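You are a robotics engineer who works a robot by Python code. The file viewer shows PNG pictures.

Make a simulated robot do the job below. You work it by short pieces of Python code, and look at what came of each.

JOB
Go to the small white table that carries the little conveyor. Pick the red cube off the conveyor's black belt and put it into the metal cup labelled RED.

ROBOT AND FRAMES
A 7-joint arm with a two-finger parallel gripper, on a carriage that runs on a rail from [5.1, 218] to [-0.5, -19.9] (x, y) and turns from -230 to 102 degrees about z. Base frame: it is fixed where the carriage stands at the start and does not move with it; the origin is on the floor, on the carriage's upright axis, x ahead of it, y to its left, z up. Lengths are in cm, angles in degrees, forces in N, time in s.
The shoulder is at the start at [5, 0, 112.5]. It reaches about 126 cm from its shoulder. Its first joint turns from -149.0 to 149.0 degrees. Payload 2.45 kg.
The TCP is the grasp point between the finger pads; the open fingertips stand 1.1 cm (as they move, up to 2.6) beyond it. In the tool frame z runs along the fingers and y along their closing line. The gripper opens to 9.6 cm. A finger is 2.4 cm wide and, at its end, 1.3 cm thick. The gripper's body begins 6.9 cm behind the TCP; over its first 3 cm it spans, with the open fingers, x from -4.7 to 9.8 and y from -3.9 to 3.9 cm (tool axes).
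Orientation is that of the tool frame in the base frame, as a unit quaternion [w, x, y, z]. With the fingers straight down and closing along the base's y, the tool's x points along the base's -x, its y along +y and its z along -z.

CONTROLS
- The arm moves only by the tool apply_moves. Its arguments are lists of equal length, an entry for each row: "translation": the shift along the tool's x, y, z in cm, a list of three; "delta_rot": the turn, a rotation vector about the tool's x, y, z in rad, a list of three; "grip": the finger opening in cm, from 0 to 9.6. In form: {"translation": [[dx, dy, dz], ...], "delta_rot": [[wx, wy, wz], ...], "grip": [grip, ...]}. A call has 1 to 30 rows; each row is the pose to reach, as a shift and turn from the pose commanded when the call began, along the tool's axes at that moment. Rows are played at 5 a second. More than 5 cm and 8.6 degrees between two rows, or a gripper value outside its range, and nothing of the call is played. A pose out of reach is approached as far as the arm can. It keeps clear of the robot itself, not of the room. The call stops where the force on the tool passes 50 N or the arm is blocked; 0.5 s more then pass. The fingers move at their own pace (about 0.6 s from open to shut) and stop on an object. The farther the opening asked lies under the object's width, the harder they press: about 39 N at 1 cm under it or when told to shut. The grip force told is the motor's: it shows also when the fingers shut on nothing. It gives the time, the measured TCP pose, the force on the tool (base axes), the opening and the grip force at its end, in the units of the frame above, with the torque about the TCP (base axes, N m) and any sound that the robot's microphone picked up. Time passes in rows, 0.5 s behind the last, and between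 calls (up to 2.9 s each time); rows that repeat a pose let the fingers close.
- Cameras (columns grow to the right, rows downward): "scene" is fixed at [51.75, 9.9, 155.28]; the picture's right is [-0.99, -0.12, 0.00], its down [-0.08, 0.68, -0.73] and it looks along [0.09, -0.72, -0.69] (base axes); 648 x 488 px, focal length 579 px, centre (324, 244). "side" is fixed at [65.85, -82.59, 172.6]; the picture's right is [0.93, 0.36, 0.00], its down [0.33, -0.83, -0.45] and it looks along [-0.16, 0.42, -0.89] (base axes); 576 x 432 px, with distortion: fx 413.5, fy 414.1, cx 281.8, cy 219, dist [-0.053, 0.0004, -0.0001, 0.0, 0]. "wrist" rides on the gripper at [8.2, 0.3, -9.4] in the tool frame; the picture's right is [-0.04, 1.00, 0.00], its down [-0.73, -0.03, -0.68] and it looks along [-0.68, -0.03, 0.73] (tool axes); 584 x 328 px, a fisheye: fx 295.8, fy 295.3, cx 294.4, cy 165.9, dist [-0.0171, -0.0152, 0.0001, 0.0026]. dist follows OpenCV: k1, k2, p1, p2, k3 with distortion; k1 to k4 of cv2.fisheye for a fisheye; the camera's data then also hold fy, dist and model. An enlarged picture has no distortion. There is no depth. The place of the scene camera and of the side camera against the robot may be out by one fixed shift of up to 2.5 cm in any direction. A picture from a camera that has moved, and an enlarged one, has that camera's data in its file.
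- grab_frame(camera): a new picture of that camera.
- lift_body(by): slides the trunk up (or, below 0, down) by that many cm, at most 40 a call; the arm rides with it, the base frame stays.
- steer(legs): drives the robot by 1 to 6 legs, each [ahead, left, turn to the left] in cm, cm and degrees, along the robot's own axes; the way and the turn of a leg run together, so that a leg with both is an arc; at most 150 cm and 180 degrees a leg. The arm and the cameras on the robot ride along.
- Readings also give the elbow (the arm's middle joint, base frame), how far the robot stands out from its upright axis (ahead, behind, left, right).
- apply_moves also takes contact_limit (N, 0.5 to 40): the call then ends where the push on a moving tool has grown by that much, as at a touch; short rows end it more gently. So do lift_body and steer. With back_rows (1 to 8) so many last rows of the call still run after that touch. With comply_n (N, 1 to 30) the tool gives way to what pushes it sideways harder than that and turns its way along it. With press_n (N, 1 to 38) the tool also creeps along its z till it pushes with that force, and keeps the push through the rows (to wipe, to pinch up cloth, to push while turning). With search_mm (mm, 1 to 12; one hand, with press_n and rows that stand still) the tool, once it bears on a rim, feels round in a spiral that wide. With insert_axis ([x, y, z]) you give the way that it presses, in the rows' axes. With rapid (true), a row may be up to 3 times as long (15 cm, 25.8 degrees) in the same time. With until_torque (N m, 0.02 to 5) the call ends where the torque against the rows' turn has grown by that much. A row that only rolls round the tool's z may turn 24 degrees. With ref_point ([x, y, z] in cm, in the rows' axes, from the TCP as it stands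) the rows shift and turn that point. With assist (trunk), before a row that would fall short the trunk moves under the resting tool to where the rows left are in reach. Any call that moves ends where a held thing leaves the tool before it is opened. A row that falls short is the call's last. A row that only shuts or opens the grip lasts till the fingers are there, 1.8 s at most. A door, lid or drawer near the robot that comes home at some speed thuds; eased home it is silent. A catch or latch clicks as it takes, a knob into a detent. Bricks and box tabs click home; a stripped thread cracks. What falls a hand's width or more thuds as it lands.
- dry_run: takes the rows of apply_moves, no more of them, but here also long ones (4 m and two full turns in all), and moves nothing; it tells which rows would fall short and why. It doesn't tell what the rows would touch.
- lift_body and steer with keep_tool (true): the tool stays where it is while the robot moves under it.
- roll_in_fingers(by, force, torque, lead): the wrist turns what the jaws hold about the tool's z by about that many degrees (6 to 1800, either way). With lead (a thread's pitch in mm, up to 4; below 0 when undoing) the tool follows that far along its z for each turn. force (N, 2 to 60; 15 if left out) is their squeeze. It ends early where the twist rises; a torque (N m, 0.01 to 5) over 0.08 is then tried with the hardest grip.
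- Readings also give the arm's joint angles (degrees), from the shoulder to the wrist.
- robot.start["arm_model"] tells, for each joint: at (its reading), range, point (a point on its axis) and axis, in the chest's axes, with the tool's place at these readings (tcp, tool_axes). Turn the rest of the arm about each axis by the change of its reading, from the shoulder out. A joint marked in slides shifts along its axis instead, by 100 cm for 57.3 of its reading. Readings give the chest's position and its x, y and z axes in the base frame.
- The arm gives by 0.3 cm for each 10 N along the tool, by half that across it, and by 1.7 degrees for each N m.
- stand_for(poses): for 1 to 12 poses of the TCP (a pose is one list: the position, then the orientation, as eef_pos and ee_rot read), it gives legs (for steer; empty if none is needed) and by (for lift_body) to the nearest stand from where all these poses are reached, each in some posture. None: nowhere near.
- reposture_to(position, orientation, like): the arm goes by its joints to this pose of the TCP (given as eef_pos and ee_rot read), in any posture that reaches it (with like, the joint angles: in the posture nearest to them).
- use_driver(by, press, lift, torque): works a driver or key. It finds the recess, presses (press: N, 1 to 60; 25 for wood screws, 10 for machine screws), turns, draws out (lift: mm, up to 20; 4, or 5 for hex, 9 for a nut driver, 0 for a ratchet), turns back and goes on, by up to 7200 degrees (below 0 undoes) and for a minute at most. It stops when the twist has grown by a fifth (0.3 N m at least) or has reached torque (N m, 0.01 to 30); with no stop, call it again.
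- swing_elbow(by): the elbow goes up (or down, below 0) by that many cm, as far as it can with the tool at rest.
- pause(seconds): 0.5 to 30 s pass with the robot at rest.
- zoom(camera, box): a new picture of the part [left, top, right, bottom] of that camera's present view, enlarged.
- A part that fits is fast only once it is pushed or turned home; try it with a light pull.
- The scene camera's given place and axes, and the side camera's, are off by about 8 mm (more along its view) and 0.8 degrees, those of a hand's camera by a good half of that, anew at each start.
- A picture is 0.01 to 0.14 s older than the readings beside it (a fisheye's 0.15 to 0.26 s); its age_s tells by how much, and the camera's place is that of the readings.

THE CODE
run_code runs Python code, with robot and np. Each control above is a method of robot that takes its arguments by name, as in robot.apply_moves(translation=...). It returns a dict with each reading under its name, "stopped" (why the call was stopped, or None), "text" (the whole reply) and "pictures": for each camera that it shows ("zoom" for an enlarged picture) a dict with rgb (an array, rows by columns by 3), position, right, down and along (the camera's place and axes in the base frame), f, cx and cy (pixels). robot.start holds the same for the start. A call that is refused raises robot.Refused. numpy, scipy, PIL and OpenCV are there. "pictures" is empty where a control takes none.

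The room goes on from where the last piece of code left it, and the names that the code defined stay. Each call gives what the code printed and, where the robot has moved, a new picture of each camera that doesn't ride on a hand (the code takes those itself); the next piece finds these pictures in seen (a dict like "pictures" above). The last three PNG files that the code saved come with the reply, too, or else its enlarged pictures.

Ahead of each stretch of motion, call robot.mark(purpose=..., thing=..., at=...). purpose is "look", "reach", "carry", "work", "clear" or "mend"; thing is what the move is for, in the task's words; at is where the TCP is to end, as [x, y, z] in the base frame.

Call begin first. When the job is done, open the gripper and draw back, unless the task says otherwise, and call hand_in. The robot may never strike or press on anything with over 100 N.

Request:
begin()

```text
The code runs in /workdir/runs/start0.
t: 0.0
eef_pos: [20.33, -72.07, 109.23]
ee_rot: [-0.001, 0.001, 1.0, 0.0]
ft_force: [0.1, -0.6, 0.7]
torque: [-0.03, -0.01, 0.04]
gripper_width: 9.58
finger_force: 0.2
joint angles: [77.9, 104.0, 8.6, 8.6, 0.0, -104.0, -77.9]
elbow: [18.54, -62.56, 128.42]
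trunk travel left (down, up): [-63.0, 8.0]
robot x, y, heading: [-0.08, -0.0, 0.1]
stands out: [25.1, 26.7, 239.3, 78.9]
chest position: [-0.03, 0.02, 112.51]
chest axes: [[1.0, 0.0, 0.0], [0.0, 1.0, 0.0], [0.0, 0.0, 1.0]]
at 0 s; pictures: scene, side
```

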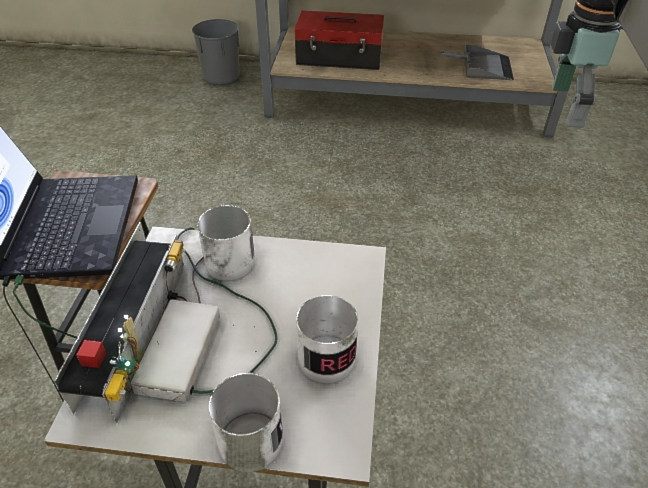

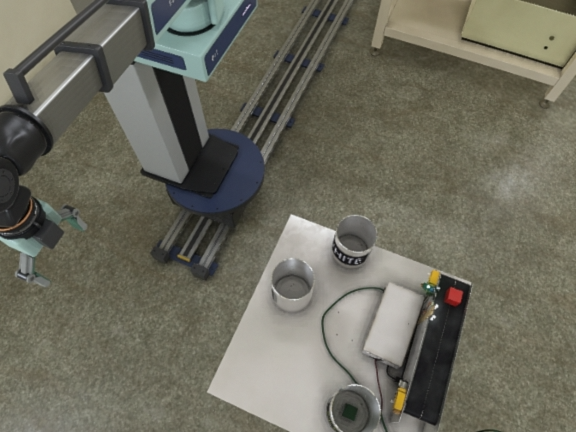

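```python
import numpy as np, cv2
from PIL import Image
print(robot.start.keys())
for k,v in robot.start.items():
    if k not in('pictures','text'): print(k,v)
for c,p in robot.start['pictures'].items():
    print(c,{k:(v if k!='rgb' else v.shape) for k,v in p.items()})
z1=robot.zoom(camera='scene',box=[30,190,400,488])
z2=robot.zoom(camera='side',box=[200,190,490,432])
for z in (z1,z2):
    p=z['pictures']['zoom']; print({k:(v if k!='rgb' else v.shape) for k,v in p.items()})
```

```text
dict_keys(['stopped', 'text', 't', 'eef_pos', 'ee_rot', 'ft_force', 'torque', 'gripper_width', 'finger_force', 'joint angles', 'elbow', 'trunk travel left (down, up)', 'robot x, y, heading', 'stands out', 'chest position', 'chest axes', 'pictures', 'arm_model'])
stopped None
t 0.0
eef_pos [20.33, -72.07, 109.23]
ee_rot [-0.001, 0.001, 1.0, 0.0]
ft_force [0.1, -0.6, 0.7]
torque [-0.03, -0.01, 0.04]
gripper_width 9.58
finger_force 0.2
joint angles [77.9, 104.0, 8.6, 8.6, 0.0, -104.0, -77.9]
elbow [18.54, -62.56, 128.42]
trunk travel left (down, up) [-63.0, 8.0]
robot x, y, heading [-0.08, -0.0, 0.1]
stands out [25.1, 26.7, 239.3, 78.9]
chest position [-0.03, 0.02, 112.51]
chest axes [[1.0, 0.0, 0.0], [0.0, 1.0, 0.0], [0.0, 0.0, 1.0]]
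arm_model {'at': [77.94, 104.02, 8.55, 8.55, -0.01, -104.01, -77.95], 'range': [[-147.0, 147.0], [38.0, 138.0], [0.0, 17.0], [0.0, 17.0], [-164.0, 164.0], [-115.0, 115.0], [-172.0, 172.0]], 'point': [[5.0, 0.0, -13.0], [5.0, 0.0, 0.0], [14.92, -46.42, 11.85], [18.35, -62.48, 15.95], [18.35, -62.48, 15.95], [20.37, -71.97, 18.37], [20.37, -71.97, 11.87]], 'axis': [[0.0, 0.0, -1.0], [-0.9779, -0.2089, 0.0], [0.2027, -0.9488, 0.2422], [0.2027, -0.9488, 0.2422], [0.2027, -0.9488, 0.2422], [-0.9779, -0.2089, 0.0001], [-0.0001, -0.0001, -1.0]], 'slides': [False, False, True, True, False, False, False], 'tcp': [20.37, -71.97, -3.29], 'tool_axes': [[-1.0, 0.0, 0.0001], [0.0, 1.0, -0.0001], [-0.0001, -0.0001, -1.0]]}
scene {'position': array([ 51.75,   9.9 , 155.28]), 'right': array([-0.9928, -0.1199,  0.    ]), 'down': array([-0.0824,  0.6822, -0.7265]), 'along': array([ 0.0871, -0.7213, -0.6871]), 'f': 579.1, 'cx': 324.0, 'cy': 244.0, 'age_s': 0.037, 'rgb': (488, 648, 3)}
wrist {'position': array([ 12.22, -71.58, 118.57]), 'right': array([ 0.0401,  0.9992, -0.0014]), 'down': array([ 0.7337, -0.0285,  0.6788]), 'along': array([ 0.6783, -0.0282, -0.7343]), 'f': 295.8, 'cx': 294.4, 'cy': 165.9, 'fy': 295.3, 'dist': array([-0.0171, -0.0152,  0.0001,  0.0026]), 'model': 'fisheye', 'age_s': 0.2, 'rgb': (328, 584, 3)}
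side {'position': array([ 65.85, -82.59, 172.6 ]), 'right': array([0.931 , 0.3649, 0.    ]), 'down': array([ 0.326 , -0.8317, -0.4495]), 'along': array([-0.164 ,  0.4185, -0.8933]), 'f': 413.5, 'cx': 281.8, 'cy': 219.0, 'fy': 414.1, 'dist': array([-0.053 ,  0.0004, -0.0001,  0.    ,  0.    ]), 'model': 'radial', 'age_s': 0.077, 'rgb': (432, 576, 3)}
{'position': array([ 51.75,   9.9 , 155.28]), 'right': array([-0.9928, -0.1199,  0.    ]), 'down': array([-0.0824,  0.6822, -0.7265]), 'along': array([ 0.0871, -0.7213, -0.6871]), 'f': 948.3, 'cx': 502.5, 'cy': 88.4, 'age_s': 0.037, 'rgb': (488, 648, 3)}
{'position': array([ 65.85, -82.59, 172.6 ]), 'right': array([0.931 , 0.3649, 0.    ]), 'down': array([ 0.326 , -0.8317, -0.4495]), 'along': array([-0.164 ,  0.4185, -0.8933]), 'f': 724.2, 'cx': 172.9, 'cy': 51.3, 'age_s': 0.077, 'rgb': (435, 576, 3)}
at 0 s; pictures: 002_zoom.png, 003_zoom.png
```

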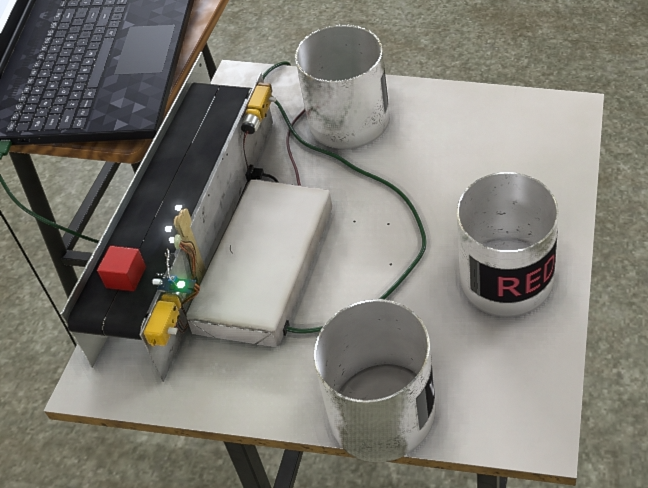

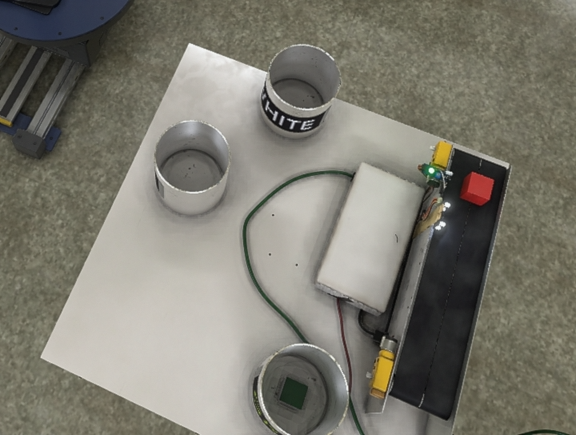

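```python
Z={}
def zm(name,cam,box):
    z=robot.zoom(camera=cam,box=box); p=z['pictures']['zoom']; Z[name]=p
    Image.fromarray(p['rgb']).save(name+'.png'); print(name,p['f'],p['cx'],p['cy'],p['rgb'].shape); return p
zm('sc_cube','scene',[50,310,158,391])
zm('si_cube','side',[405,262,501,334])
Image.fromarray(robot.start['pictures']['wrist']['rgb']).save('wrist0.png')
```

```text
sc_cube 3474.5 1644.0 -395.0 (488, 648, 3)
si_cube 2388.3 -715.5 -245.6 (435, 576, 3)
at 0 s; pictures: sc_cube.png, si_cube.png, wrist0.png
```

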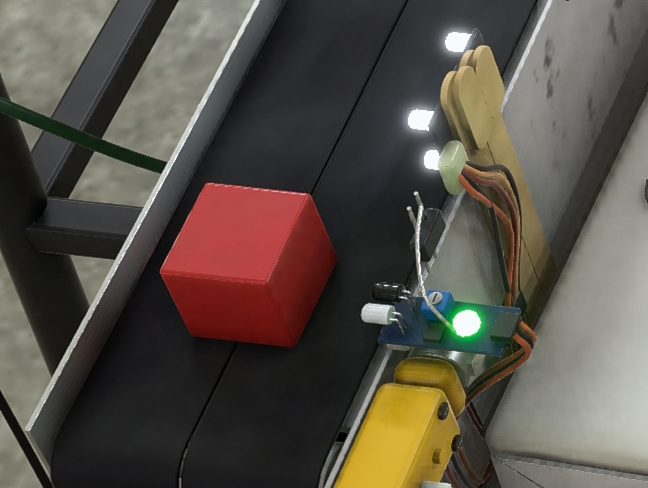

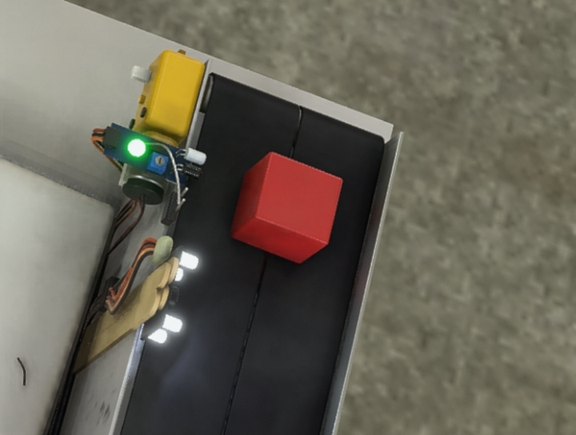

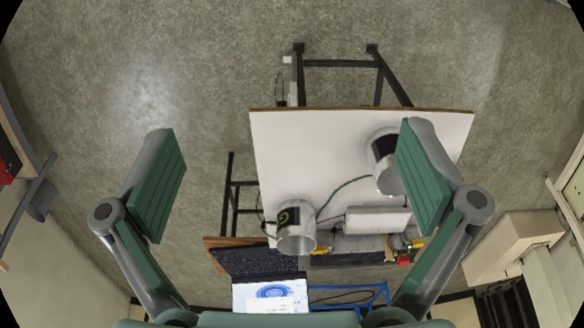

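```python
zm('sc_cup','scene',[258,286,396,390])
zm('si_cup','side',[245,248,341,320])
```

```text
sc_cup 2717.2 309.9 -197.1 (488, 648, 3)
si_cup 2471.4 220.6 -171.6 (435, 576, 3)
at 0 s; pictures: sc_cup.png, si_cup.png
```

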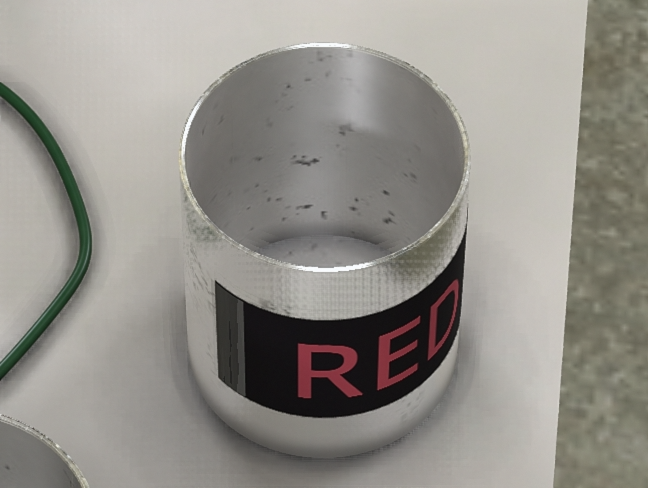

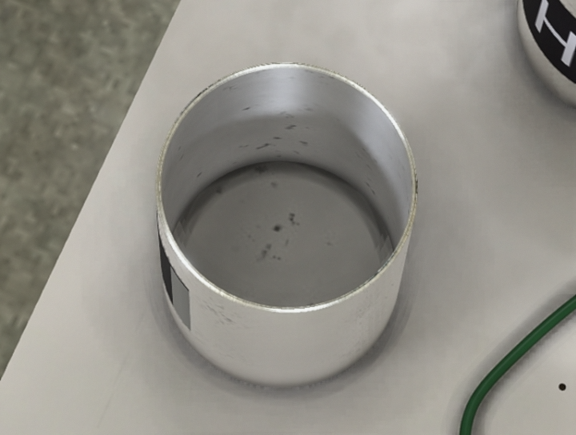

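```python
def ray(p,u,v):
    f=p['f']; fy=p.get('fy',f)
    if 'dist' in p and p.get('model')=='fisheye':
        K=np.array([[f,0,p['cx']],[0,fy,p['cy']],[0,0,1.]])
        x,y=cv2.fisheye.undistortPoints(np.array([[[u,v]]],float),K,np.array(p['dist'],float))[0,0]
    elif 'dist' in p:
        K=np.array([[f,0,p['cx']],[0,fy,p['cy']],[0,0,1.]])
        x,y=cv2.undistortPoints(np.array([[[u,v]]],float),K,np.array(p['dist'],float))[0,0]
    else: x,y=(u-p['cx'])/f,(v-p['cy'])/fy
    d=p['right']*x+p['down']*y+p['along']; return np.array(p['position'],float),d/np.linalg.norm(d)
def tri(*rays):
    A=np.zeros((3,3));b=np.zeros(3)
    for o,d in rays:
        M=np.eye(3)-np.outer(d,d);A+=M;b+=M@o
    X=np.linalg.solve(A,b)
    return X,[round(float(np.linalg.norm(np.cross(X-o,d))),2) for o,d in rays]
def onz(r,z):
    o,d=r; return o+d*(z-o[2])/d[2]
def proj(p,X):
    v=np.array(X,float)-p['position']; x,y,z=v@p['right'],v@p['down'],v@p['along']
    f=p['f']; fy=p.get('fy',f)
    if p.get('model')=='fisheye':
        r=np.hypot(x,y); th=np.arctan2(r,z); k=p['dist']; td=th*(1+k[0]*th**2+k[1]*th**4+k[2]*th**6+k[3]*th**8)
        return np.array([p['cx']+f*td*x/r,p['cy']+fy*td*y/r])
    x/=z;y/=z
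    if 'dist' in p:
        k=p['dist'];r2=x*x+y*y;s=1+k[0]*r2+k[1]*r2*r2; x*=s;y*=s
    return np.array([p['cx']+f*x,p['cy']+fy*y])
np.set_printoptions(precision=2,suppress=True)
pairs={'+x+y':((160,271),(342,179)),'-x+y':((265,283),(272,152)),'-x-y':((309,193),(254,217)),'+x-y':((207,183),(327,245)),'b-x-y':((336,260),(232,236)),'b-x+y':((295,347),(244,176)),
'green led':((467,323),(137,148)),'irled':((368,313),(203,159)),'led':((452,42),(179,326))}
for k,(a,b) in pairs.items():
    print(k,*tri(ray(Z['sc_cube'],*a),ray(Z['si_cube'],*b)))
print('rim',*tri(ray(Z['sc_cup'],325,156),ray(Z['si_cup'],287,187)))
S=robot.start['pictures']
for k,(a,b) in {'t1':((369,482),(291,214)),'t2':((386,247),(208,391)),'t3':((45,442),(471,282))}.items():
    print(k,*tri(ray(S['scene'],*a),ray(S['side'],*b)))
print('white rim',*tri(ray(S['scene'],245,404),ray(S['side'],355.5,233)))
print('green rim',*tri(ray(S['scene'],225,222),ray(S['side'],355,411)))
```

```text
+x+y [ 96.62 -40.29  78.35] [1.1, 1.1]
-x+y [ 93.71 -40.24  78.39] [1.07, 1.07]
-x-y [ 93.62 -43.2   78.42] [1.15, 1.15]
+x-y [ 96.58 -43.23  78.33] [1.13, 1.13]
b-x-y [ 93.7  -43.14  75.45] [1.08, 1.08]
b-x+y [ 93.73 -40.34  75.32] [1.11, 1.11]
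green led [ 89.05 -41.16  76.11] [1.05, 1.05]
irled [ 91.58 -40.82  76.6 ] [1.05, 1.05]
led [ 91.69 -48.72  78.48] [1.13, 1.13]
rim [ 57.79 -52.32  78.72] [0.92, 0.92]
t1 [ 48.97 -30.57  66.95] [0.64, 0.64]
t2 [ 48.21 -82.12  68.6 ] [1.1, 1.1]
t3 [102.03 -31.26  65.89] [0.94, 0.94]
white rim [ 68.15 -35.04  78.22] [0.94, 0.94]
green rim [ 80.47 -74.39  78.83] [1.37, 1.37]
at 0 s; pictures: none, as the robot has not moved
```

```python
zm('sc_grip','scene',[500,0,648,140])
zm('si_grip','side',[0,180,130,300])
zm('wr_tab','wrist',[235,95,485,285])
print({k:v for k,v in Z['wr_tab'].items() if k!='rgb'})
```

```text
sc_grip 2018.5 -481.4 850.5 (488, 648, 3)
si_grip 1461.0 1070.3 141.0 (435, 576, 3)
wr_tab 560.6 121.3 228.8 (584, 584, 3)
{'position': array([ 12.22, -71.58, 118.57]), 'right': array([ 0.04,  1.  , -0.  ]), 'down': array([ 0.73, -0.03,  0.68]), 'along': array([ 0.68, -0.03, -0.73]), 'f': 560.6, 'cx': 121.3, 'cy': 228.8, 'age_s': 0.2}
at 0 s; pictures: sc_grip.png, si_grip.png, wr_tab.png
```

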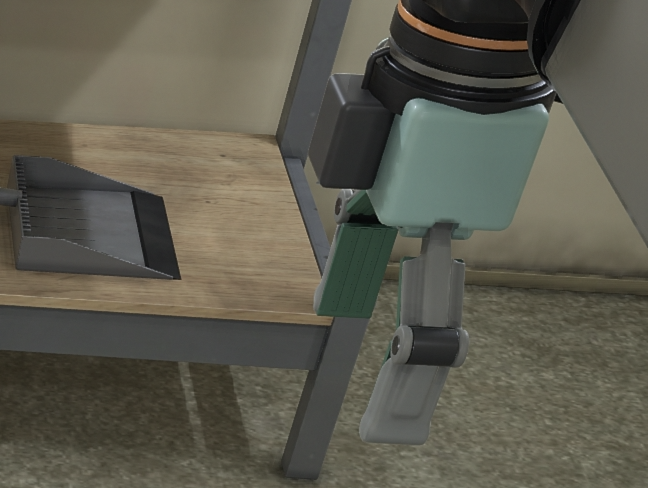

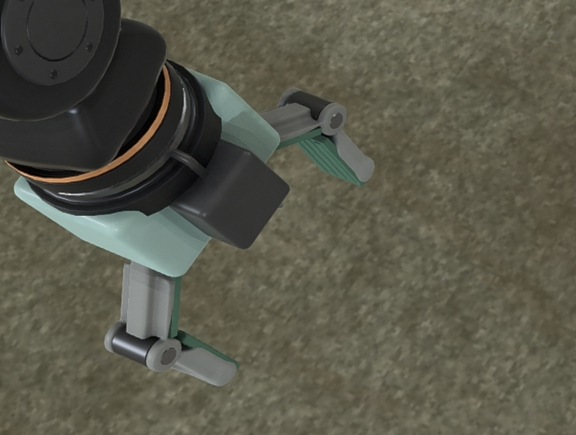

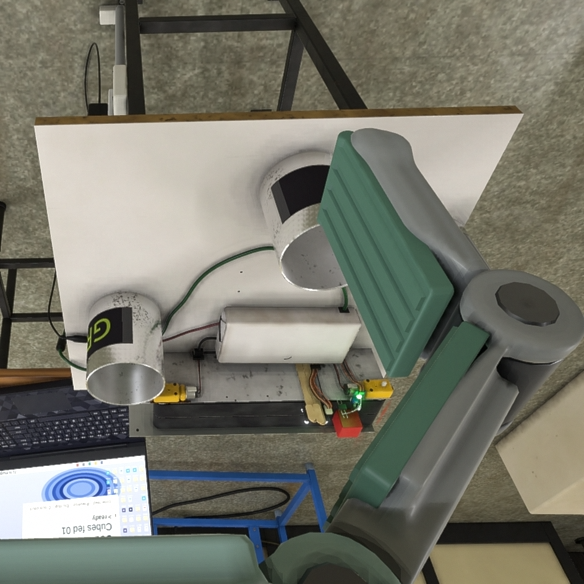

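```python
zm('wr_cube','wrist',[370,225,440,280])
zm('wr_l','wrist',[80,115,210,250])
zm('wr_r','wrist',[380,105,510,245])
print('sc',[proj(Z['sc_grip'],[20.33+sx*1.2,-72.07+sy*4.8,108.13]) for sy in(-1,1) for sx in(1,-1)])
print('si',[proj(Z['si_grip'],[20.33+sx*1.2,-72.07+sy*4.8,108.13]) for sy in(-1,1) for sx in(1,-1)])
print('wl',[proj(Z['wr_l'],[20.33+sx*1.2,-72.07-4.8,108.13]) for sx in(1,-1)])
print('wr',[proj(Z['wr_r'],[20.33+sx*1.2,-72.07+4.8,108.13]) for sx in(1,-1)])
print('cube',proj(Z['wr_cube'],[93.7,-40.24,78.4]),proj(Z['wr_cube'],[93.7,-43.2,78.4]))
for k in ('wr_cube','wr_l','wr_r'): print({a:v for a,v in Z[k].items() if a!='rgb'})
```

```text
wr_cube 1884.7 -500.3 -329.9 (584, 584, 3)
wr_l 900.7 848.6 223.3 (584, 584, 3)
wr_r 902.0 -269.4 253.9 (584, 584, 3)
sc [array([401.74, 359.82]), array([455.94, 363.04]), array([446.13, 474.79]), array([504.84, 478.55])]
si [array([219.28, 353.32]), array([175.97, 335.19]), array([339.06, 177.68]), array([297.52, 161.53])]
wl [array([536.4, 216.6]), array([488.81,  88.87])]
wr [array([ 36.13, 229.25]), array([69.69, 96.12])]
cube [277.98 380.59] [210.82 381.78]
{'position': array([ 12.22, -71.58, 118.57]), 'right': array([ 0.04,  1.  , -0.  ]), 'down': array([ 0.73, -0.03,  0.68]), 'along': array([ 0.68, -0.03, -0.73]), 'f': 1884.7, 'cx': -500.3, 'cy': -329.9, 'age_s': 0.2}
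{'position': array([ 12.22, -71.58, 118.57]), 'right': array([ 0.04,  1.  , -0.  ]), 'down': array([ 0.73, -0.03,  0.68]), 'along': array([ 0.68, -0.03, -0.73]), 'f': 900.7, 'cx': 848.6, 'cy': 223.3, 'age_s': 0.2}
{'position': array([ 12.22, -71.58, 118.57]), 'right': array([ 0.04,  1.  , -0.  ]), 'down': array([ 0.73, -0.03,  0.68]), 'along': array([ 0.68, -0.03, -0.73]), 'f': 902.0, 'cx': -269.4, 'cy': 253.9, 'age_s': 0.2}
at 0 s; pictures: wr_cube.png, wr_l.png, wr_r.png
```

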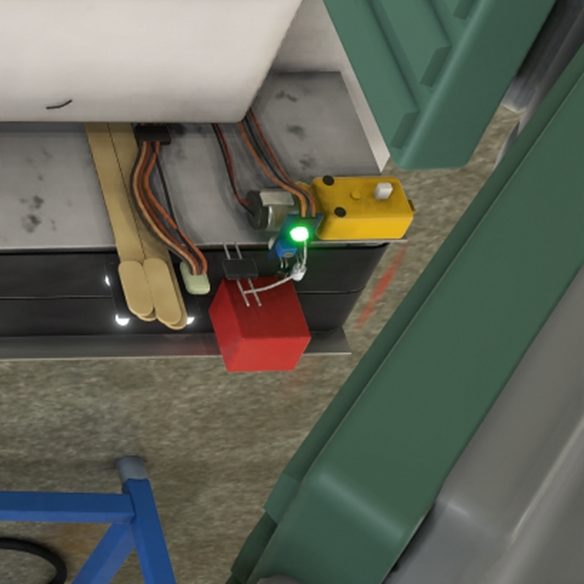

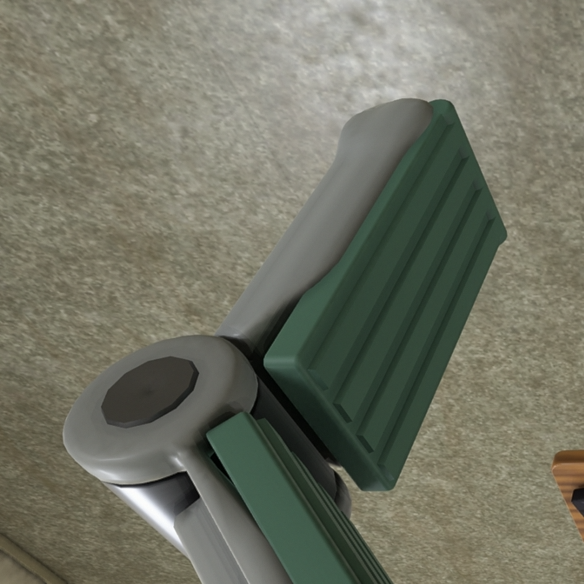

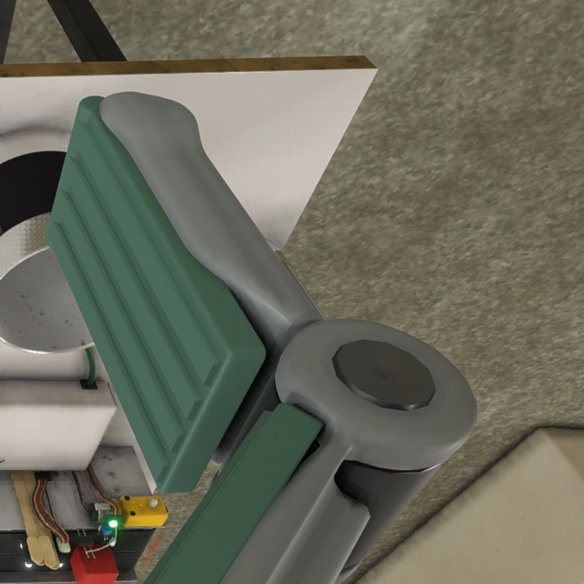

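```python
from scipy.optimize import least_squares
from scipy.spatial.transform import Rotation as Rot
Z['scene']=S['scene'];Z['side']=S['side']
camof=lambda n:'scene' if n.startswith('sc') else 'side' if n.startswith('si') else 'wrist'
obs=[]
for k,(a,b) in pairs.items():
    s=4 if k in('irled','led','b-x+y') else 2
    obs+= [(k,'sc_cube',a,s),(k,'si_cube',b,s)]
obs+=[('rim','sc_cup',(325,152),4),('rim','si_cup',(287,184),4)]
for k,(a,b) in {'t1':((369,482),(291,214)),'t2':((386,247),(208,391)),'t3':((45,442),(471,282))}.items():
    if k=='t1': continue
    obs+=[(k,'scene',a,1.5),(k,'side',b,1.5)]
obs+=[('t1','scene',(370,476),2),('t1','side',(291,214),1.5),('t1','wr_r',(378,68),2),('t2','wr_tab',(35,125),1.5)]
obs+=[('+x+y','wr_cube',(297,370),2),('+x-y','wr_cube',(229,371),2),('-x+y','wr_cube',(311,336),3),('green led','wr_cube',(299,233),2)]
known={'f+-':[21.48,-76.86,108.13],'f--':[19.18,-76.86,108.13],'f++':[21.48,-67.28,108.13],'f-+':[19.18,-67.28,108.13]}
obs+=[('f+-','wr_l',(507,238),8),('f--','wr_l',(451,100),8),('f++','wr_r',(46,246),8),('f-+','wr_r',(81,98),8),
 ('f+-','sc_grip',(316,316),4),('f--','sc_grip',(366,317),4),('f+-','si_grip',(238,365),3),('f++','si_grip',(362,186),3)]
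def corr(p,cam,c):
    q=dict(p); dt,dr=c[cam]
    if cam=='wrist':
        B=np.c_[p['right'],p['down'],p['along']]
        q['position']=p['position']+B@dt; B2=B@Rot.from_rotvec(dr).as_matrix()
        q['right'],q['down'],q['along']=B2.T
    else:
        R=Rot.from_rotvec(dr).as_matrix(); q['position']=p['position']+dt+c['shift']
        for k in('right','down','along'): q[k]=R@p[k]
    return q
def unpack(x):
    return {'scene':(x[0:3],x[3:6]),'side':(x[6:9],x[9:12]),'wrist':(x[12:15],x[15:18]),'shift':x[18:21]}
def bundle(obs,verbose=True):
    names=sorted({o[0] for o in obs}-set(known))
    X0=[tri(*[ray(Z[n],*uv) for k,n,uv,s in obs if k==nm])[0] for nm in names]
    def res(x):
        c=unpack(x); P=dict(zip(names,x[21:].reshape(-1,3))); P.update(known); r=[]
        for k,n,uv,s in obs: r+=list((proj(corr(Z[n],camof(n),c),P[k])-uv)/s)
        for cam,st,sr in(('scene',.7,.6),('side',.7,.6),('wrist',.35,.4)):
            r+=list(c[cam][0]/st)+list(c[cam][1]/np.radians(sr))
        r+=list(c['shift']/1.3)
        r+=[(P['t1'][2]-P['t2'][2])/.2,(P['t1'][2]-P['t3'][2])/.2]
        return np.array(r)
    sol=least_squares(res,np.r_[np.zeros(21),np.ravel(X0)],loss='soft_l1')
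    c=unpack(sol.x);P=dict(zip(names,sol.x[21:].reshape(-1,3)))
    cov=np.linalg.inv(sol.jac.T@sol.jac); sd=np.sqrt(np.diag(cov))[21:].reshape(-1,3)
    if verbose:
        for cam in('scene','side','wrist'): print(cam,c[cam][0],np.degrees(c[cam][1]))
        print('shift',c['shift'],'cost',sol.cost)
        for k,s in zip(names,sd): print(k,P[k],s)
        r=res(sol.x)
        for i,o in enumerate(obs):
            if np.abs(r[2*i:2*i+2]).max()>1.5: print('  big',o,r[2*i:2*i+2])
    return c,P
C,P=bundle(obs)
```

```text
scene [-0.52  0.05 -0.44] [ 0.26  0.29 -0.94]
side [0.11 0.08 0.22] [ 0.05 -0.18  0.61]
wrist [ 0.15 -0.25  0.85] [-0.07  0.01  0.32]
shift [-1.87  0.48 -0.65] cost 9.545884372303467
+x+y [ 93.73 -39.58  77.67] [0.76 0.54 0.6 ]
+x-y [ 93.69 -42.53  77.62] [0.75 0.53 0.59]
-x+y [ 90.86 -39.56  77.6 ] [0.73 0.53 0.58]
-x-y [ 90.79 -42.49  77.63] [0.72 0.52 0.58]
b-x+y [ 90.88 -39.63  74.57] [0.74 0.54 0.65]
b-x-y [ 90.84 -42.44  74.65] [0.73 0.52 0.62]
green led [ 86.25 -40.45  75.24] [0.69 0.51 0.59]
irled [ 88.74 -40.11  75.8 ] [0.72 0.53 0.62]
led [ 88.85 -48.01  77.57] [0.7  0.49 0.59]
rim [ 54.93 -51.51  77.34] [0.39 0.33 0.51]
t1 [ 45.98 -30.04  65.88] [0.45 0.5  0.58]
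t2 [ 45.03 -82.02  65.88] [0.39 0.32 0.58]
t3 [ 98.85 -30.52  65.83] [0.9  0.69 0.63]
at 0 s; pictures: none, as the robot has not moved
```

```python
st=robot.start
def Rof(q): return Rot.from_quat([q[1],q[2],q[3],q[0]])
Rdown=Rot.from_matrix(np.diag([-1.,1,-1]))
def Ryaw(deg): return Rot.from_euler('z',deg,degrees=True)*Rdown
def rows(pts,Rs,grips,state=None):
    state=state or st
    p0=np.array(state['eef_pos']);R0=Rof(state['ee_rot'])
    return dict(translation=[R0.inv().apply(np.array(p)-p0).tolist() for p in pts],delta_rot=[(R0.inv()*R).as_rotvec().tolist() for R in Rs],grip=[float(g) for g in grips])
def show(r):
    print({k:r[k] for k in r if k not in('pictures','text')})
r=robot.dry_run(**rows([[92.3,-41,87],[92.3,-41,77],[92.3,-41,90],[54.9,-51.5,90],[54.9,-51.5,71]],[Rdown]*5,[6]*5))
print(r['text'])
print(robot.stand_for(poses=[[92.3,-41,77,0,0,1,0],[54.9,-51.5,71,0,0,1,0]])['text'])
```

```text
every row is in reach
legs: [[-0.4, -16.94, 0.0]]
by: 0.0
at 0 s; pictures: scene, side
```

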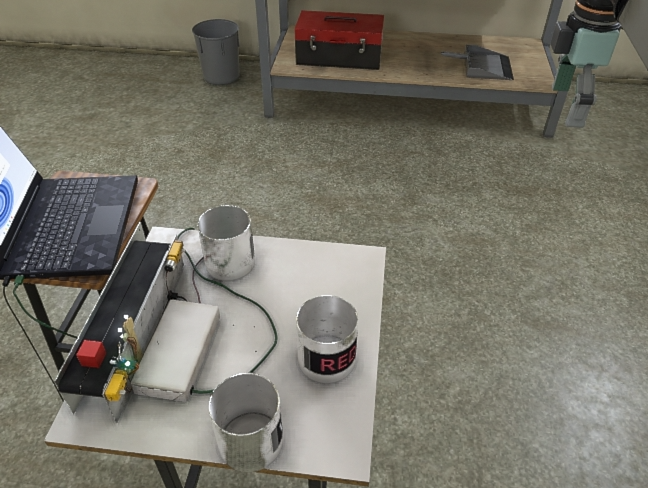

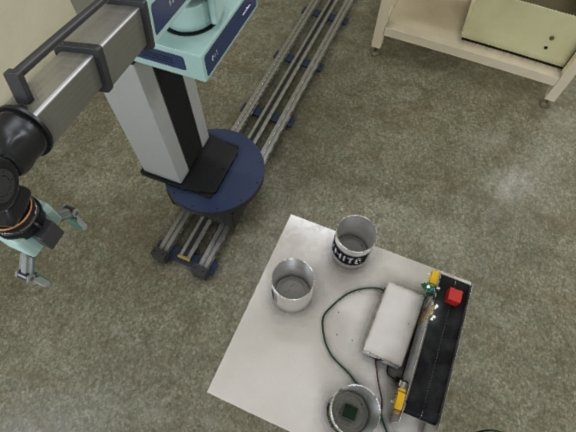

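```python
for p in ([92.3,-41,77],[92.3,-41,87],[54.9,-51.5,71]):
    print(p,robot.stand_for(poses=[p+[0,0,1,0]])['text'])
for p in ([95,-42,77],[98,-43,77],[101,-44,77],[104,-45,77]):
    print(p,robot.dry_run(**rows([p],[Rdown],[6]))['text'])
sc=corr(S['scene'],'scene',C)
print('shelf feet',onz(ray(sc,549,136),0),onz(ray(sc,269,116),0))
```

```text
[92.3, -41, 77] legs: [[-0.46, -19.66, 0.0]]
by: -10.0
[92.3, -41, 87] legs: [[-0.46, -19.66, 0.0]]
by: 0.0
[54.9, -51.5, 71] legs: []
by: 0.0
[95, -42, 77] every row is in reach
[98, -43, 77] every row is in reach
[101, -44, 77] would fall short: row 1 (row 1: joint 3, 4 at its end (1 is at the shoulder); short by 1.6 cm and 0.0 degrees; no clear posture reaches the last pose from here; with assist the robot looks for a place from which the rows are in reach)
[104, -45, 77] would fall short: row 1 (row 1: joint 3, 4 at its end (1 is at the shoulder); short by 6.1 cm and 0.0 degrees; no clear posture reaches the last pose from here; with assist the robot looks for a place from which the rows are in reach)
shelf feet [ -34.29 -236.53    0.  ] [ 102.39 -239.5     0.  ]
at 0 s; pictures: scene, side
```

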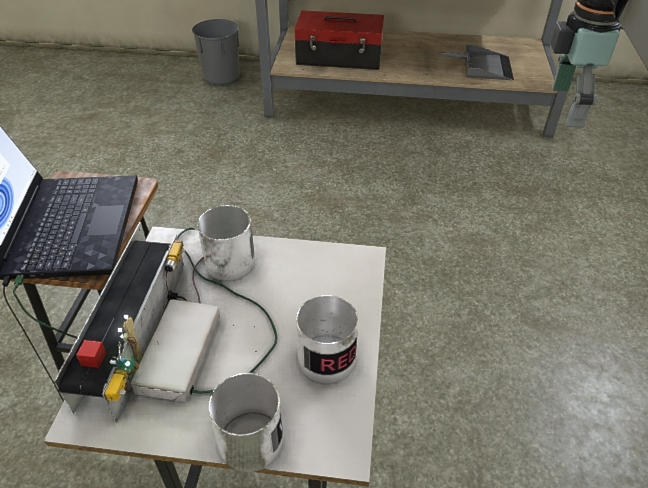

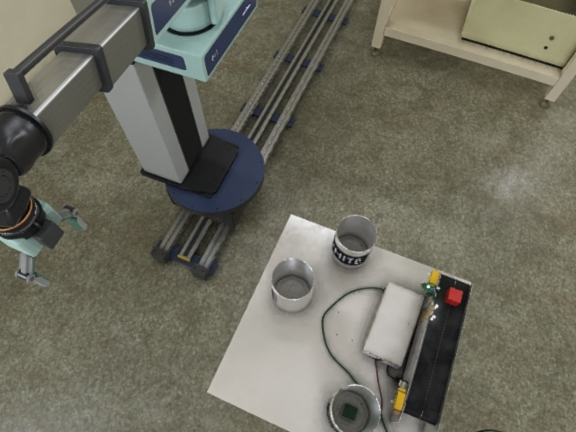

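```python
robot.mark(purpose='reach',thing='small white table with the conveyor',at=[19.9,-89.0,109.2])
st=robot.steer(legs=[[-0.4,-16.94,0.0]])
show(st)
zm('wr2_tab','wrist',[260,95,510,285])
```

```text
{'stopped': None, 't': 1.8, 'eef_pos': [19.94, -88.91, 109.09], 'ee_rot': [-0.001, 0.001, 1.0, 0.0], 'ft_force': [0.1, -0.1, 0.7], 'torque': [-0.02, 0.02, 0.02], 'gripper_width': 9.58, 'finger_force': 0.0, 'joint angles': [77.9, 104.0, 8.6, 8.6, 0.0, -104.0, -77.9], 'elbow': [17.65, -79.5, 128.23], 'trunk travel left (down, up)': [-63.0, 8.0], 'robot x, y, heading': [-0.44, -16.92, 0.0], 'stands out': [25.1, 26.7, 256.3, 78.9], 'chest position': [-0.34, -16.94, 112.5], 'chest axes': [[1.0, 0.0, 0.0001], [0.0, 1.0, -0.0001], [-0.0001, 0.0001, 1.0]]}
wr2_tab 521.9 64.5 228.8 (584, 584, 3)
at 2 s; pictures: scene, side, wr2_tab.png
```

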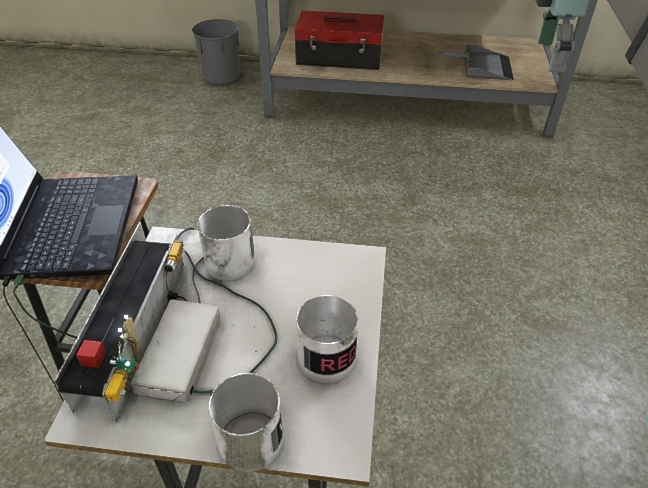

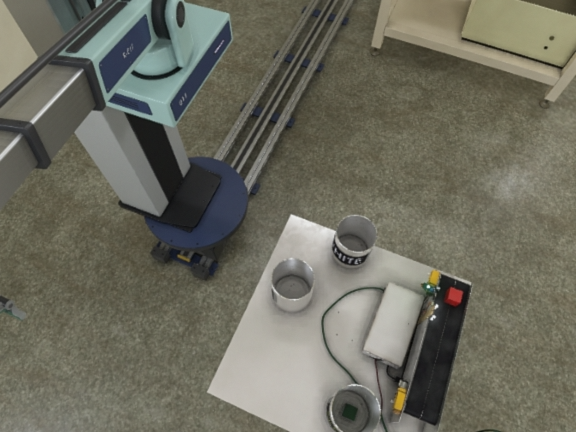

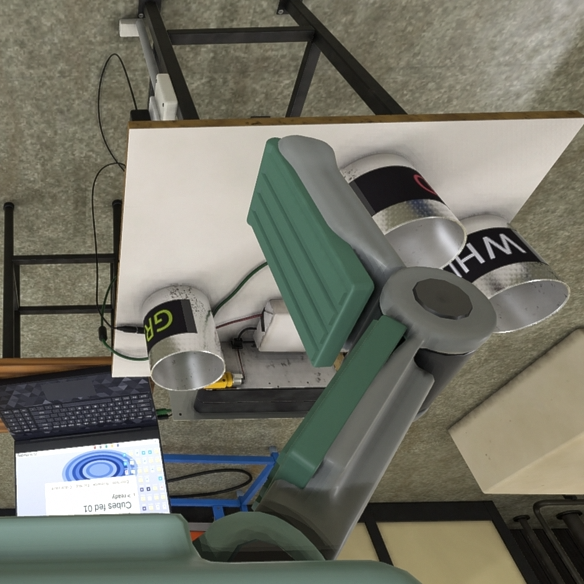

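```python
def line(p0,p1,n):
    s=(1-np.cos(np.pi*np.arange(1,n+1)/n))/2
    return np.array(p0)+np.outer(s,np.array(p1)-np.array(p0)),s
goal=[92.3,-41.0,85.5]
pts,s=line(st['eef_pos'],goal,30)
print(np.linalg.norm(np.diff(pts,axis=0),axis=1).max())
rw=rows(pts,[Ryaw(-0.6*k) for k in s],[9.6]*10+[6.4]*20)
d=robot.dry_run(**rw);print(d['text'])
if 'every row is in reach' in d['text']:
    robot.mark(purpose='reach',thing='red cube',at=goal)
    st=robot.apply_moves(**rw); show(st)
    w=robot.grab_frame(camera='wrist')['pictures']['wrist']; Z['wr3']=w
    Image.fromarray(w['rgb']).save('wr3.png')
    print(proj(w,[92.3,-41,77.6]))
    zm('wr3_cube','wrist',[224,0,364,140])
```

```text
4.7002446555608755
every row is in reach
{'stopped': None, 't': 8.1, 'eef_pos': [92.23, -41.06, 85.71], 'ee_rot': [0.001, 0.005, 1.0, -0.002], 'ft_force': [0.0, -0.5, 0.5], 'torque': [-0.01, -0.02, 0.03], 'gripper_width': 6.4, 'finger_force': 0.0, 'joint angles': [15.3, 86.8, 12.9, 12.9, -0.1, -86.7, -14.7], 'elbow': [82.55, -38.54, 108.05], "joints allow a turn about the tool's z of": [180.0, -150.0], 'trunk travel left (down, up)': [-63.0, 8.0], 'robot x, y, heading': [-0.5, -17.29, -0.2], 'stands out': [97.4, 26.7, 256.3, 29.3], 'chest position': [-0.36, -17.07, 112.46], 'chest axes': [[1.0, 0.0, 0.0], [0.0, 1.0, 0.0], [0.0, 0.0, 1.0]]}
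[292.96  75.84]
wr3_cube 1037.4 293.5 675.2 (584, 584, 3)
at 8 s; pictures: scene, side, wr3.png, wr3_cube.png
```

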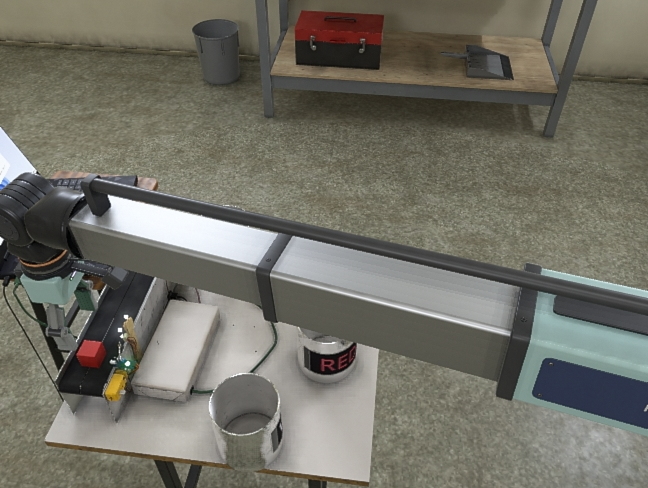

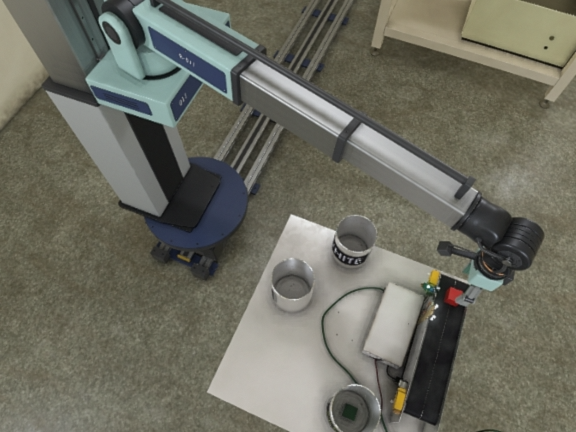

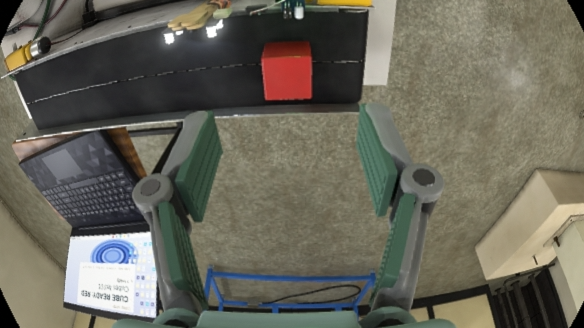

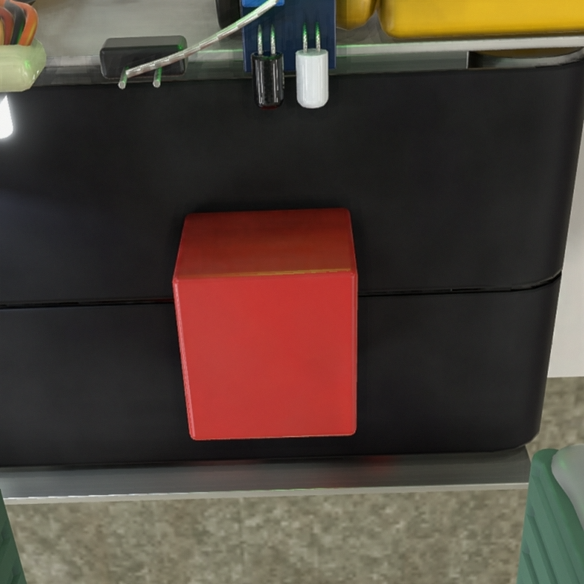

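```python
zm('sc3','scene',[20,270,160,385])
zm('si3','side',[405,250,517,334])
zm('wr3_f','wrist',[120,60,460,260])
```

```text
sc3 2457.3 1317.0 -110.3 (488, 648, 3)
si3 2041.8 -611.7 -149.2 (435, 576, 3)
wr3_f 420.9 301.8 303.1 (584, 584, 3)
at 8 s; pictures: sc3.png, si3.png, wr3_f.png
```

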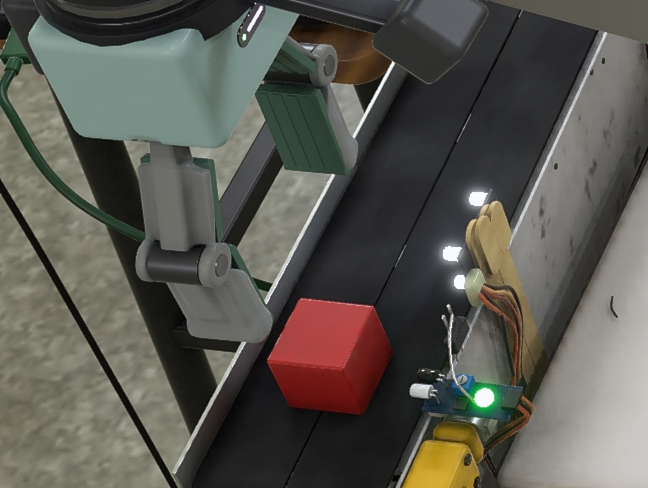

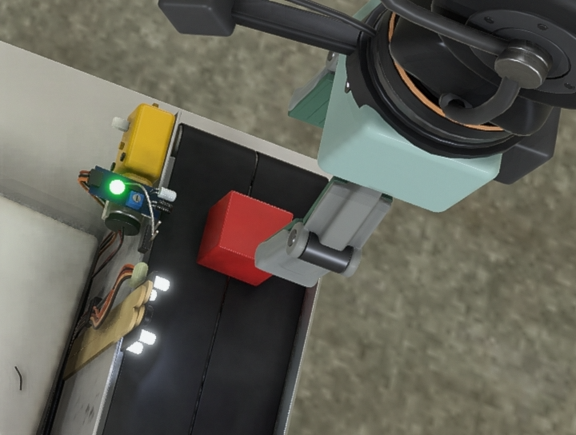

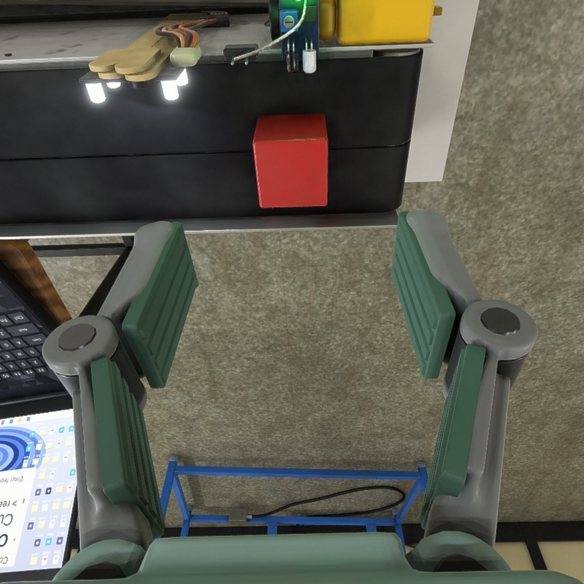

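```python
obs2=obs+[('-x-y','wr3_cube',(173,279),2),('-x+y','wr3_cube',(358,270),2),('+x+y','wr3_cube',(356,435),2),('+x-y','wr3_cube',(191,440),2),
('b-x-y','wr3_cube',(186,213),2),('b-x+y','wr3_cube',(350,208),2),('irled','wr3_cube',(312,106),5),('t3','wr3_f',(443,181),1.5),('led','wr3_f',(97,98),3),
('t2','wr2_tab',(129,129),1.5)]
tcp3=np.array(st['eef_pos']);R3=Rof(st['ee_rot'])
tcp0=np.array(robot.start['eef_pos']);R0=Rof(robot.start['ee_rot'])
fobs=[('g+-','wr3_f',(199,285),3),('g--','wr3_f',(181,222),3),('g++','wr3_f',(391,275),3),('g-+','wr3_f',(399,211),3),
('g+-','sc3',(284,169),3),('g--','sc3',(346,175),3),('g-+','si3',(288,113),3)]
def bundle2(obs):
    names=sorted({o[0] for o in obs if not(o[0][0] in 'fg' and len(o[0])==3)})
    X0=[tri(*[ray(Z[n],*uv) for k,n,uv,s in obs if k==nm])[0] for nm in names]
    def pts(x):
        P=dict(zip(names,x[25:].reshape(-1,3))); hw,h0,h3,gap=x[21:25]
        for a,sa in(('+',1),('-',-1)):
            for b,sb in(('+',1),('-',-1)):
                P['f'+a+b]=tcp0+R0.apply([-sa*hw,sb*(4.79+gap),h0]); P['g'+a+b]=tcp3+R3.apply([-sa*hw,sb*(3.2+gap),h3])
        return P
    def res(x):
        c=unpack(x);P=pts(x);r=[]
        for k,n,uv,s in obs: r+=list((proj(corr(Z[n],camof(n),c),P[k])-uv)/s)
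        for cam,st_,sr in(('scene',.7,.6),('side',.7,.6),('wrist',.35,.4)):
            r+=list(c[cam][0]/st_)+list(c[cam][1]/np.radians(sr))
        r+=list(c['shift']/1.3)
        r+=[(P['t1'][2]-P['t2'][2])/.2,(P['t1'][2]-P['t3'][2])/.2,(x[21]-1.15)/.1,(x[22]-1.1)/.1,(x[23]-2)/.5,x[24]/.1]
        return np.array(r)
    sol=least_squares(res,np.r_[np.zeros(21),1.15,1.1,2,0,np.ravel(X0)],loss='soft_l1')
    c=unpack(sol.x);P=pts(sol.x)
    sd=np.sqrt(np.diag(np.linalg.inv(sol.jac.T@sol.jac)))[25:].reshape(-1,3)
    for cam in('scene','side','wrist'): print(cam,c[cam][0],np.degrees(c[cam][1]))
    print('shift',c['shift'],'cost',sol.cost,'finger',sol.x[21:25])
    for k,s in zip(names,sd): print(k,P[k],s)
    r=res(sol.x)
    for i,o in enumerate(obs):
        if np.abs(r[2*i:2*i+2]).max()>1.5: print('  big',o,r[2*i:2*i+2])
    return c,P
C,P=bundle2(obs2+fobs)
top=np.array([P[k] for k in('+x+y','+x-y','-x-y','-x+y')]);print('centre',top.mean(0))
e=(top[0]-top[3])+(top[1]-top[2]);f=(top[0]-top[1])+(top[3]-top[2])
print('yaw',np.degrees(np.arctan2(e[1],e[0])),np.degrees(np.arctan2(-f[0],f[1])))
```

```text
scene [-0.49  0.09 -0.44] [ 0.26  0.18 -1.1 ]
side [0.1  0.03 0.25] [ 0.05 -0.19  0.53]
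wrist [ 0.13 -0.23  0.71] [-0.16 -0.05  0.48]
shift [-1.74  0.43 -0.52] cost 15.241989789337381 finger [1.21 1.06 2.18 0.05]
+x+y [ 93.92 -39.72  77.89] [0.13 0.05 0.23]
+x-y [ 93.88 -42.68  77.84] [0.13 0.06 0.23]
-x+y [ 91.01 -39.65  77.82] [0.12 0.05 0.23]
-x-y [ 90.97 -42.62  77.83] [0.12 0.06 0.24]
b-x+y [ 91.04 -39.65  74.88] [0.13 0.06 0.29]
b-x-y [ 91.   -42.61  74.82] [0.12 0.07 0.25]
green led [ 86.43 -40.57  75.43] [0.11 0.08 0.23]
irled [ 89.01 -40.26  75.96] [0.14 0.09 0.29]
led [ 89.01 -48.16  77.77] [0.14 0.12 0.28]
rim [ 55.08 -51.56  77.45] [0.13 0.17 0.3 ]
t1 [ 46.19 -29.95  65.91] [0.19 0.29 0.3 ]
t2 [ 45.11 -82.18  65.87] [0.23 0.22 0.3 ]
t3 [ 99.32 -30.8   65.88] [0.2  0.14 0.33]
centre [ 92.44 -41.17  77.84]
yaw -1.2602851869024772 -0.7965306034842511
at 8 s; pictures: none, as the robot has not moved
```

```python
cz=lambda n:corr(Z[n],camof(n),C)
tool=lambda X:R3.inv().apply(X-tcp3)
X,e=tri(ray(cz('wr3_f'),76,337),ray(cz('sc3'),326,68),ray(cz('si3'),293,238));print('hub -y',tool(X),e)
X2,e=tri(ray(cz('wr3_f'),500,320),ray(cz('sc3'),221,264));print('hub +y',tool(X2),e)
def onx(r,x):
    o,d=r;return o+d*(x-o[0])/d[0]
print('outer',tool(onx(ray(cz('wr3_f'),42,349),X[0]+.2)),tool(onx(ray(cz('wr3_f'),538,330),X2[0]+.2)))
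# cup rim fit
rim_sc=[(180,160),(325,43),(471,165),(325,272),(222,78),(430,82),(220,236),(432,237)]
rim_si=[(157,187),(287,62),(418,190),(287,312),(195,96),(380,97),(195,276),(381,276)]
def rr(x):
    return [np.linalg.norm(onz(ray(cz(n),*uv),x[2])[:2]-x[:2])-x[3] for n,L in(('sc_cup',rim_sc),('si_cup',rim_si)) for uv in L]
s_=least_squares(rr,[55,-51.5,77.4,5.2]);print('rim',s_.x,np.array(s_.fun))
cup=s_.x
im=Z['si_cup']['rgb'].copy()
for z,r_,col in((cup[2],cup[3],(255,0,0)),(66.2,4.6,(0,255,0))):
    for a in np.linspace(0,6.28,60):
        u=proj(cz('si_cup'),[cup[0]+r_*np.cos(a),cup[1]+r_*np.sin(a),z]);cv2.circle(im,tuple(int(round(t)) for t in u),1,col,-1)
Image.fromarray(im).save('ov.png')
```

```text
hub -y [ 1.3  -4.44 -2.53] [0.12, 0.12, 0.03]
hub +y [ 1.3   4.53 -2.51] [0.09, 0.09]
outer [ 1.09 -5.39 -2.57] [ 1.11  5.39 -2.55]
rim [ 55.09 -51.53  77.39   5.25] [-0.05  0.06  0.06 -0.02 -0.06 -0.05 -0.05  0.05 -0.06 -0.04  0.03  0.
 -0.02  0.09  0.02  0.05]
at 8 s; pictures: ov.png
```

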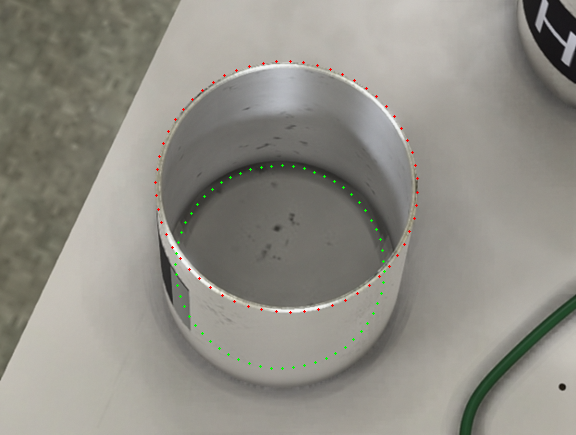

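```python
g=[92.44,-41.17,78.45]
pts,s=line(st['eef_pos'],g,7)
pts=list(pts)+[g,g]
robot.mark(purpose='reach',thing='red cube',at=g)
st=robot.apply_moves(**rows(pts,[Ryaw(-0.6-0.4*k) for k in s]+[Ryaw(-1.0)]*2,[6.4,6.1,5.8,5.5,5.2,5.0,5.0,2.0,2.0])); show(st)
w=robot.grab_frame(camera='wrist')['pictures']['wrist']; Z['wr4']=w
Image.fromarray(w['rgb']).save('wr4.png')
zm('sc4','scene',[20,290,160,395]);
```

```text
{'stopped': None, 't': 10.8, 'eef_pos': [92.62, -40.96, 78.51], 'ee_rot': [0.001, 0.009, 1.0, 0.002], 'ft_force': [1.0, 0.6, 1.3], 'mean force': [-0.07, 0.14, 0.15], 'torque': [0.02, -0.03, -0.02], 'gripper_width': 2.98, 'finger_force': 34.9, 'joint angles': [15.3, 82.3, 13.2, 13.2, 0.3, -82.4, -14.4], 'elbow': [83.07, -38.61, 101.37], "joints allow a turn about the tool's z of": [180.0, -150.0], 'trunk travel left (down, up)': [-63.0, 8.0], 'robot x, y, heading': [-0.5, -17.29, -0.2], 'stands out': [97.7, 26.7, 256.3, 28.7], 'chest position': [-0.36, -17.06, 112.46], 'chest axes': [[1.0, 0.0, 0.0], [0.0, 1.0, 0.0], [0.0, 0.0, 1.0]]}
sc4 2680.3 1407.1 -211.9 (488, 648, 3)
at 11 s; pictures: scene, side, wr4.png, sc4.png
```

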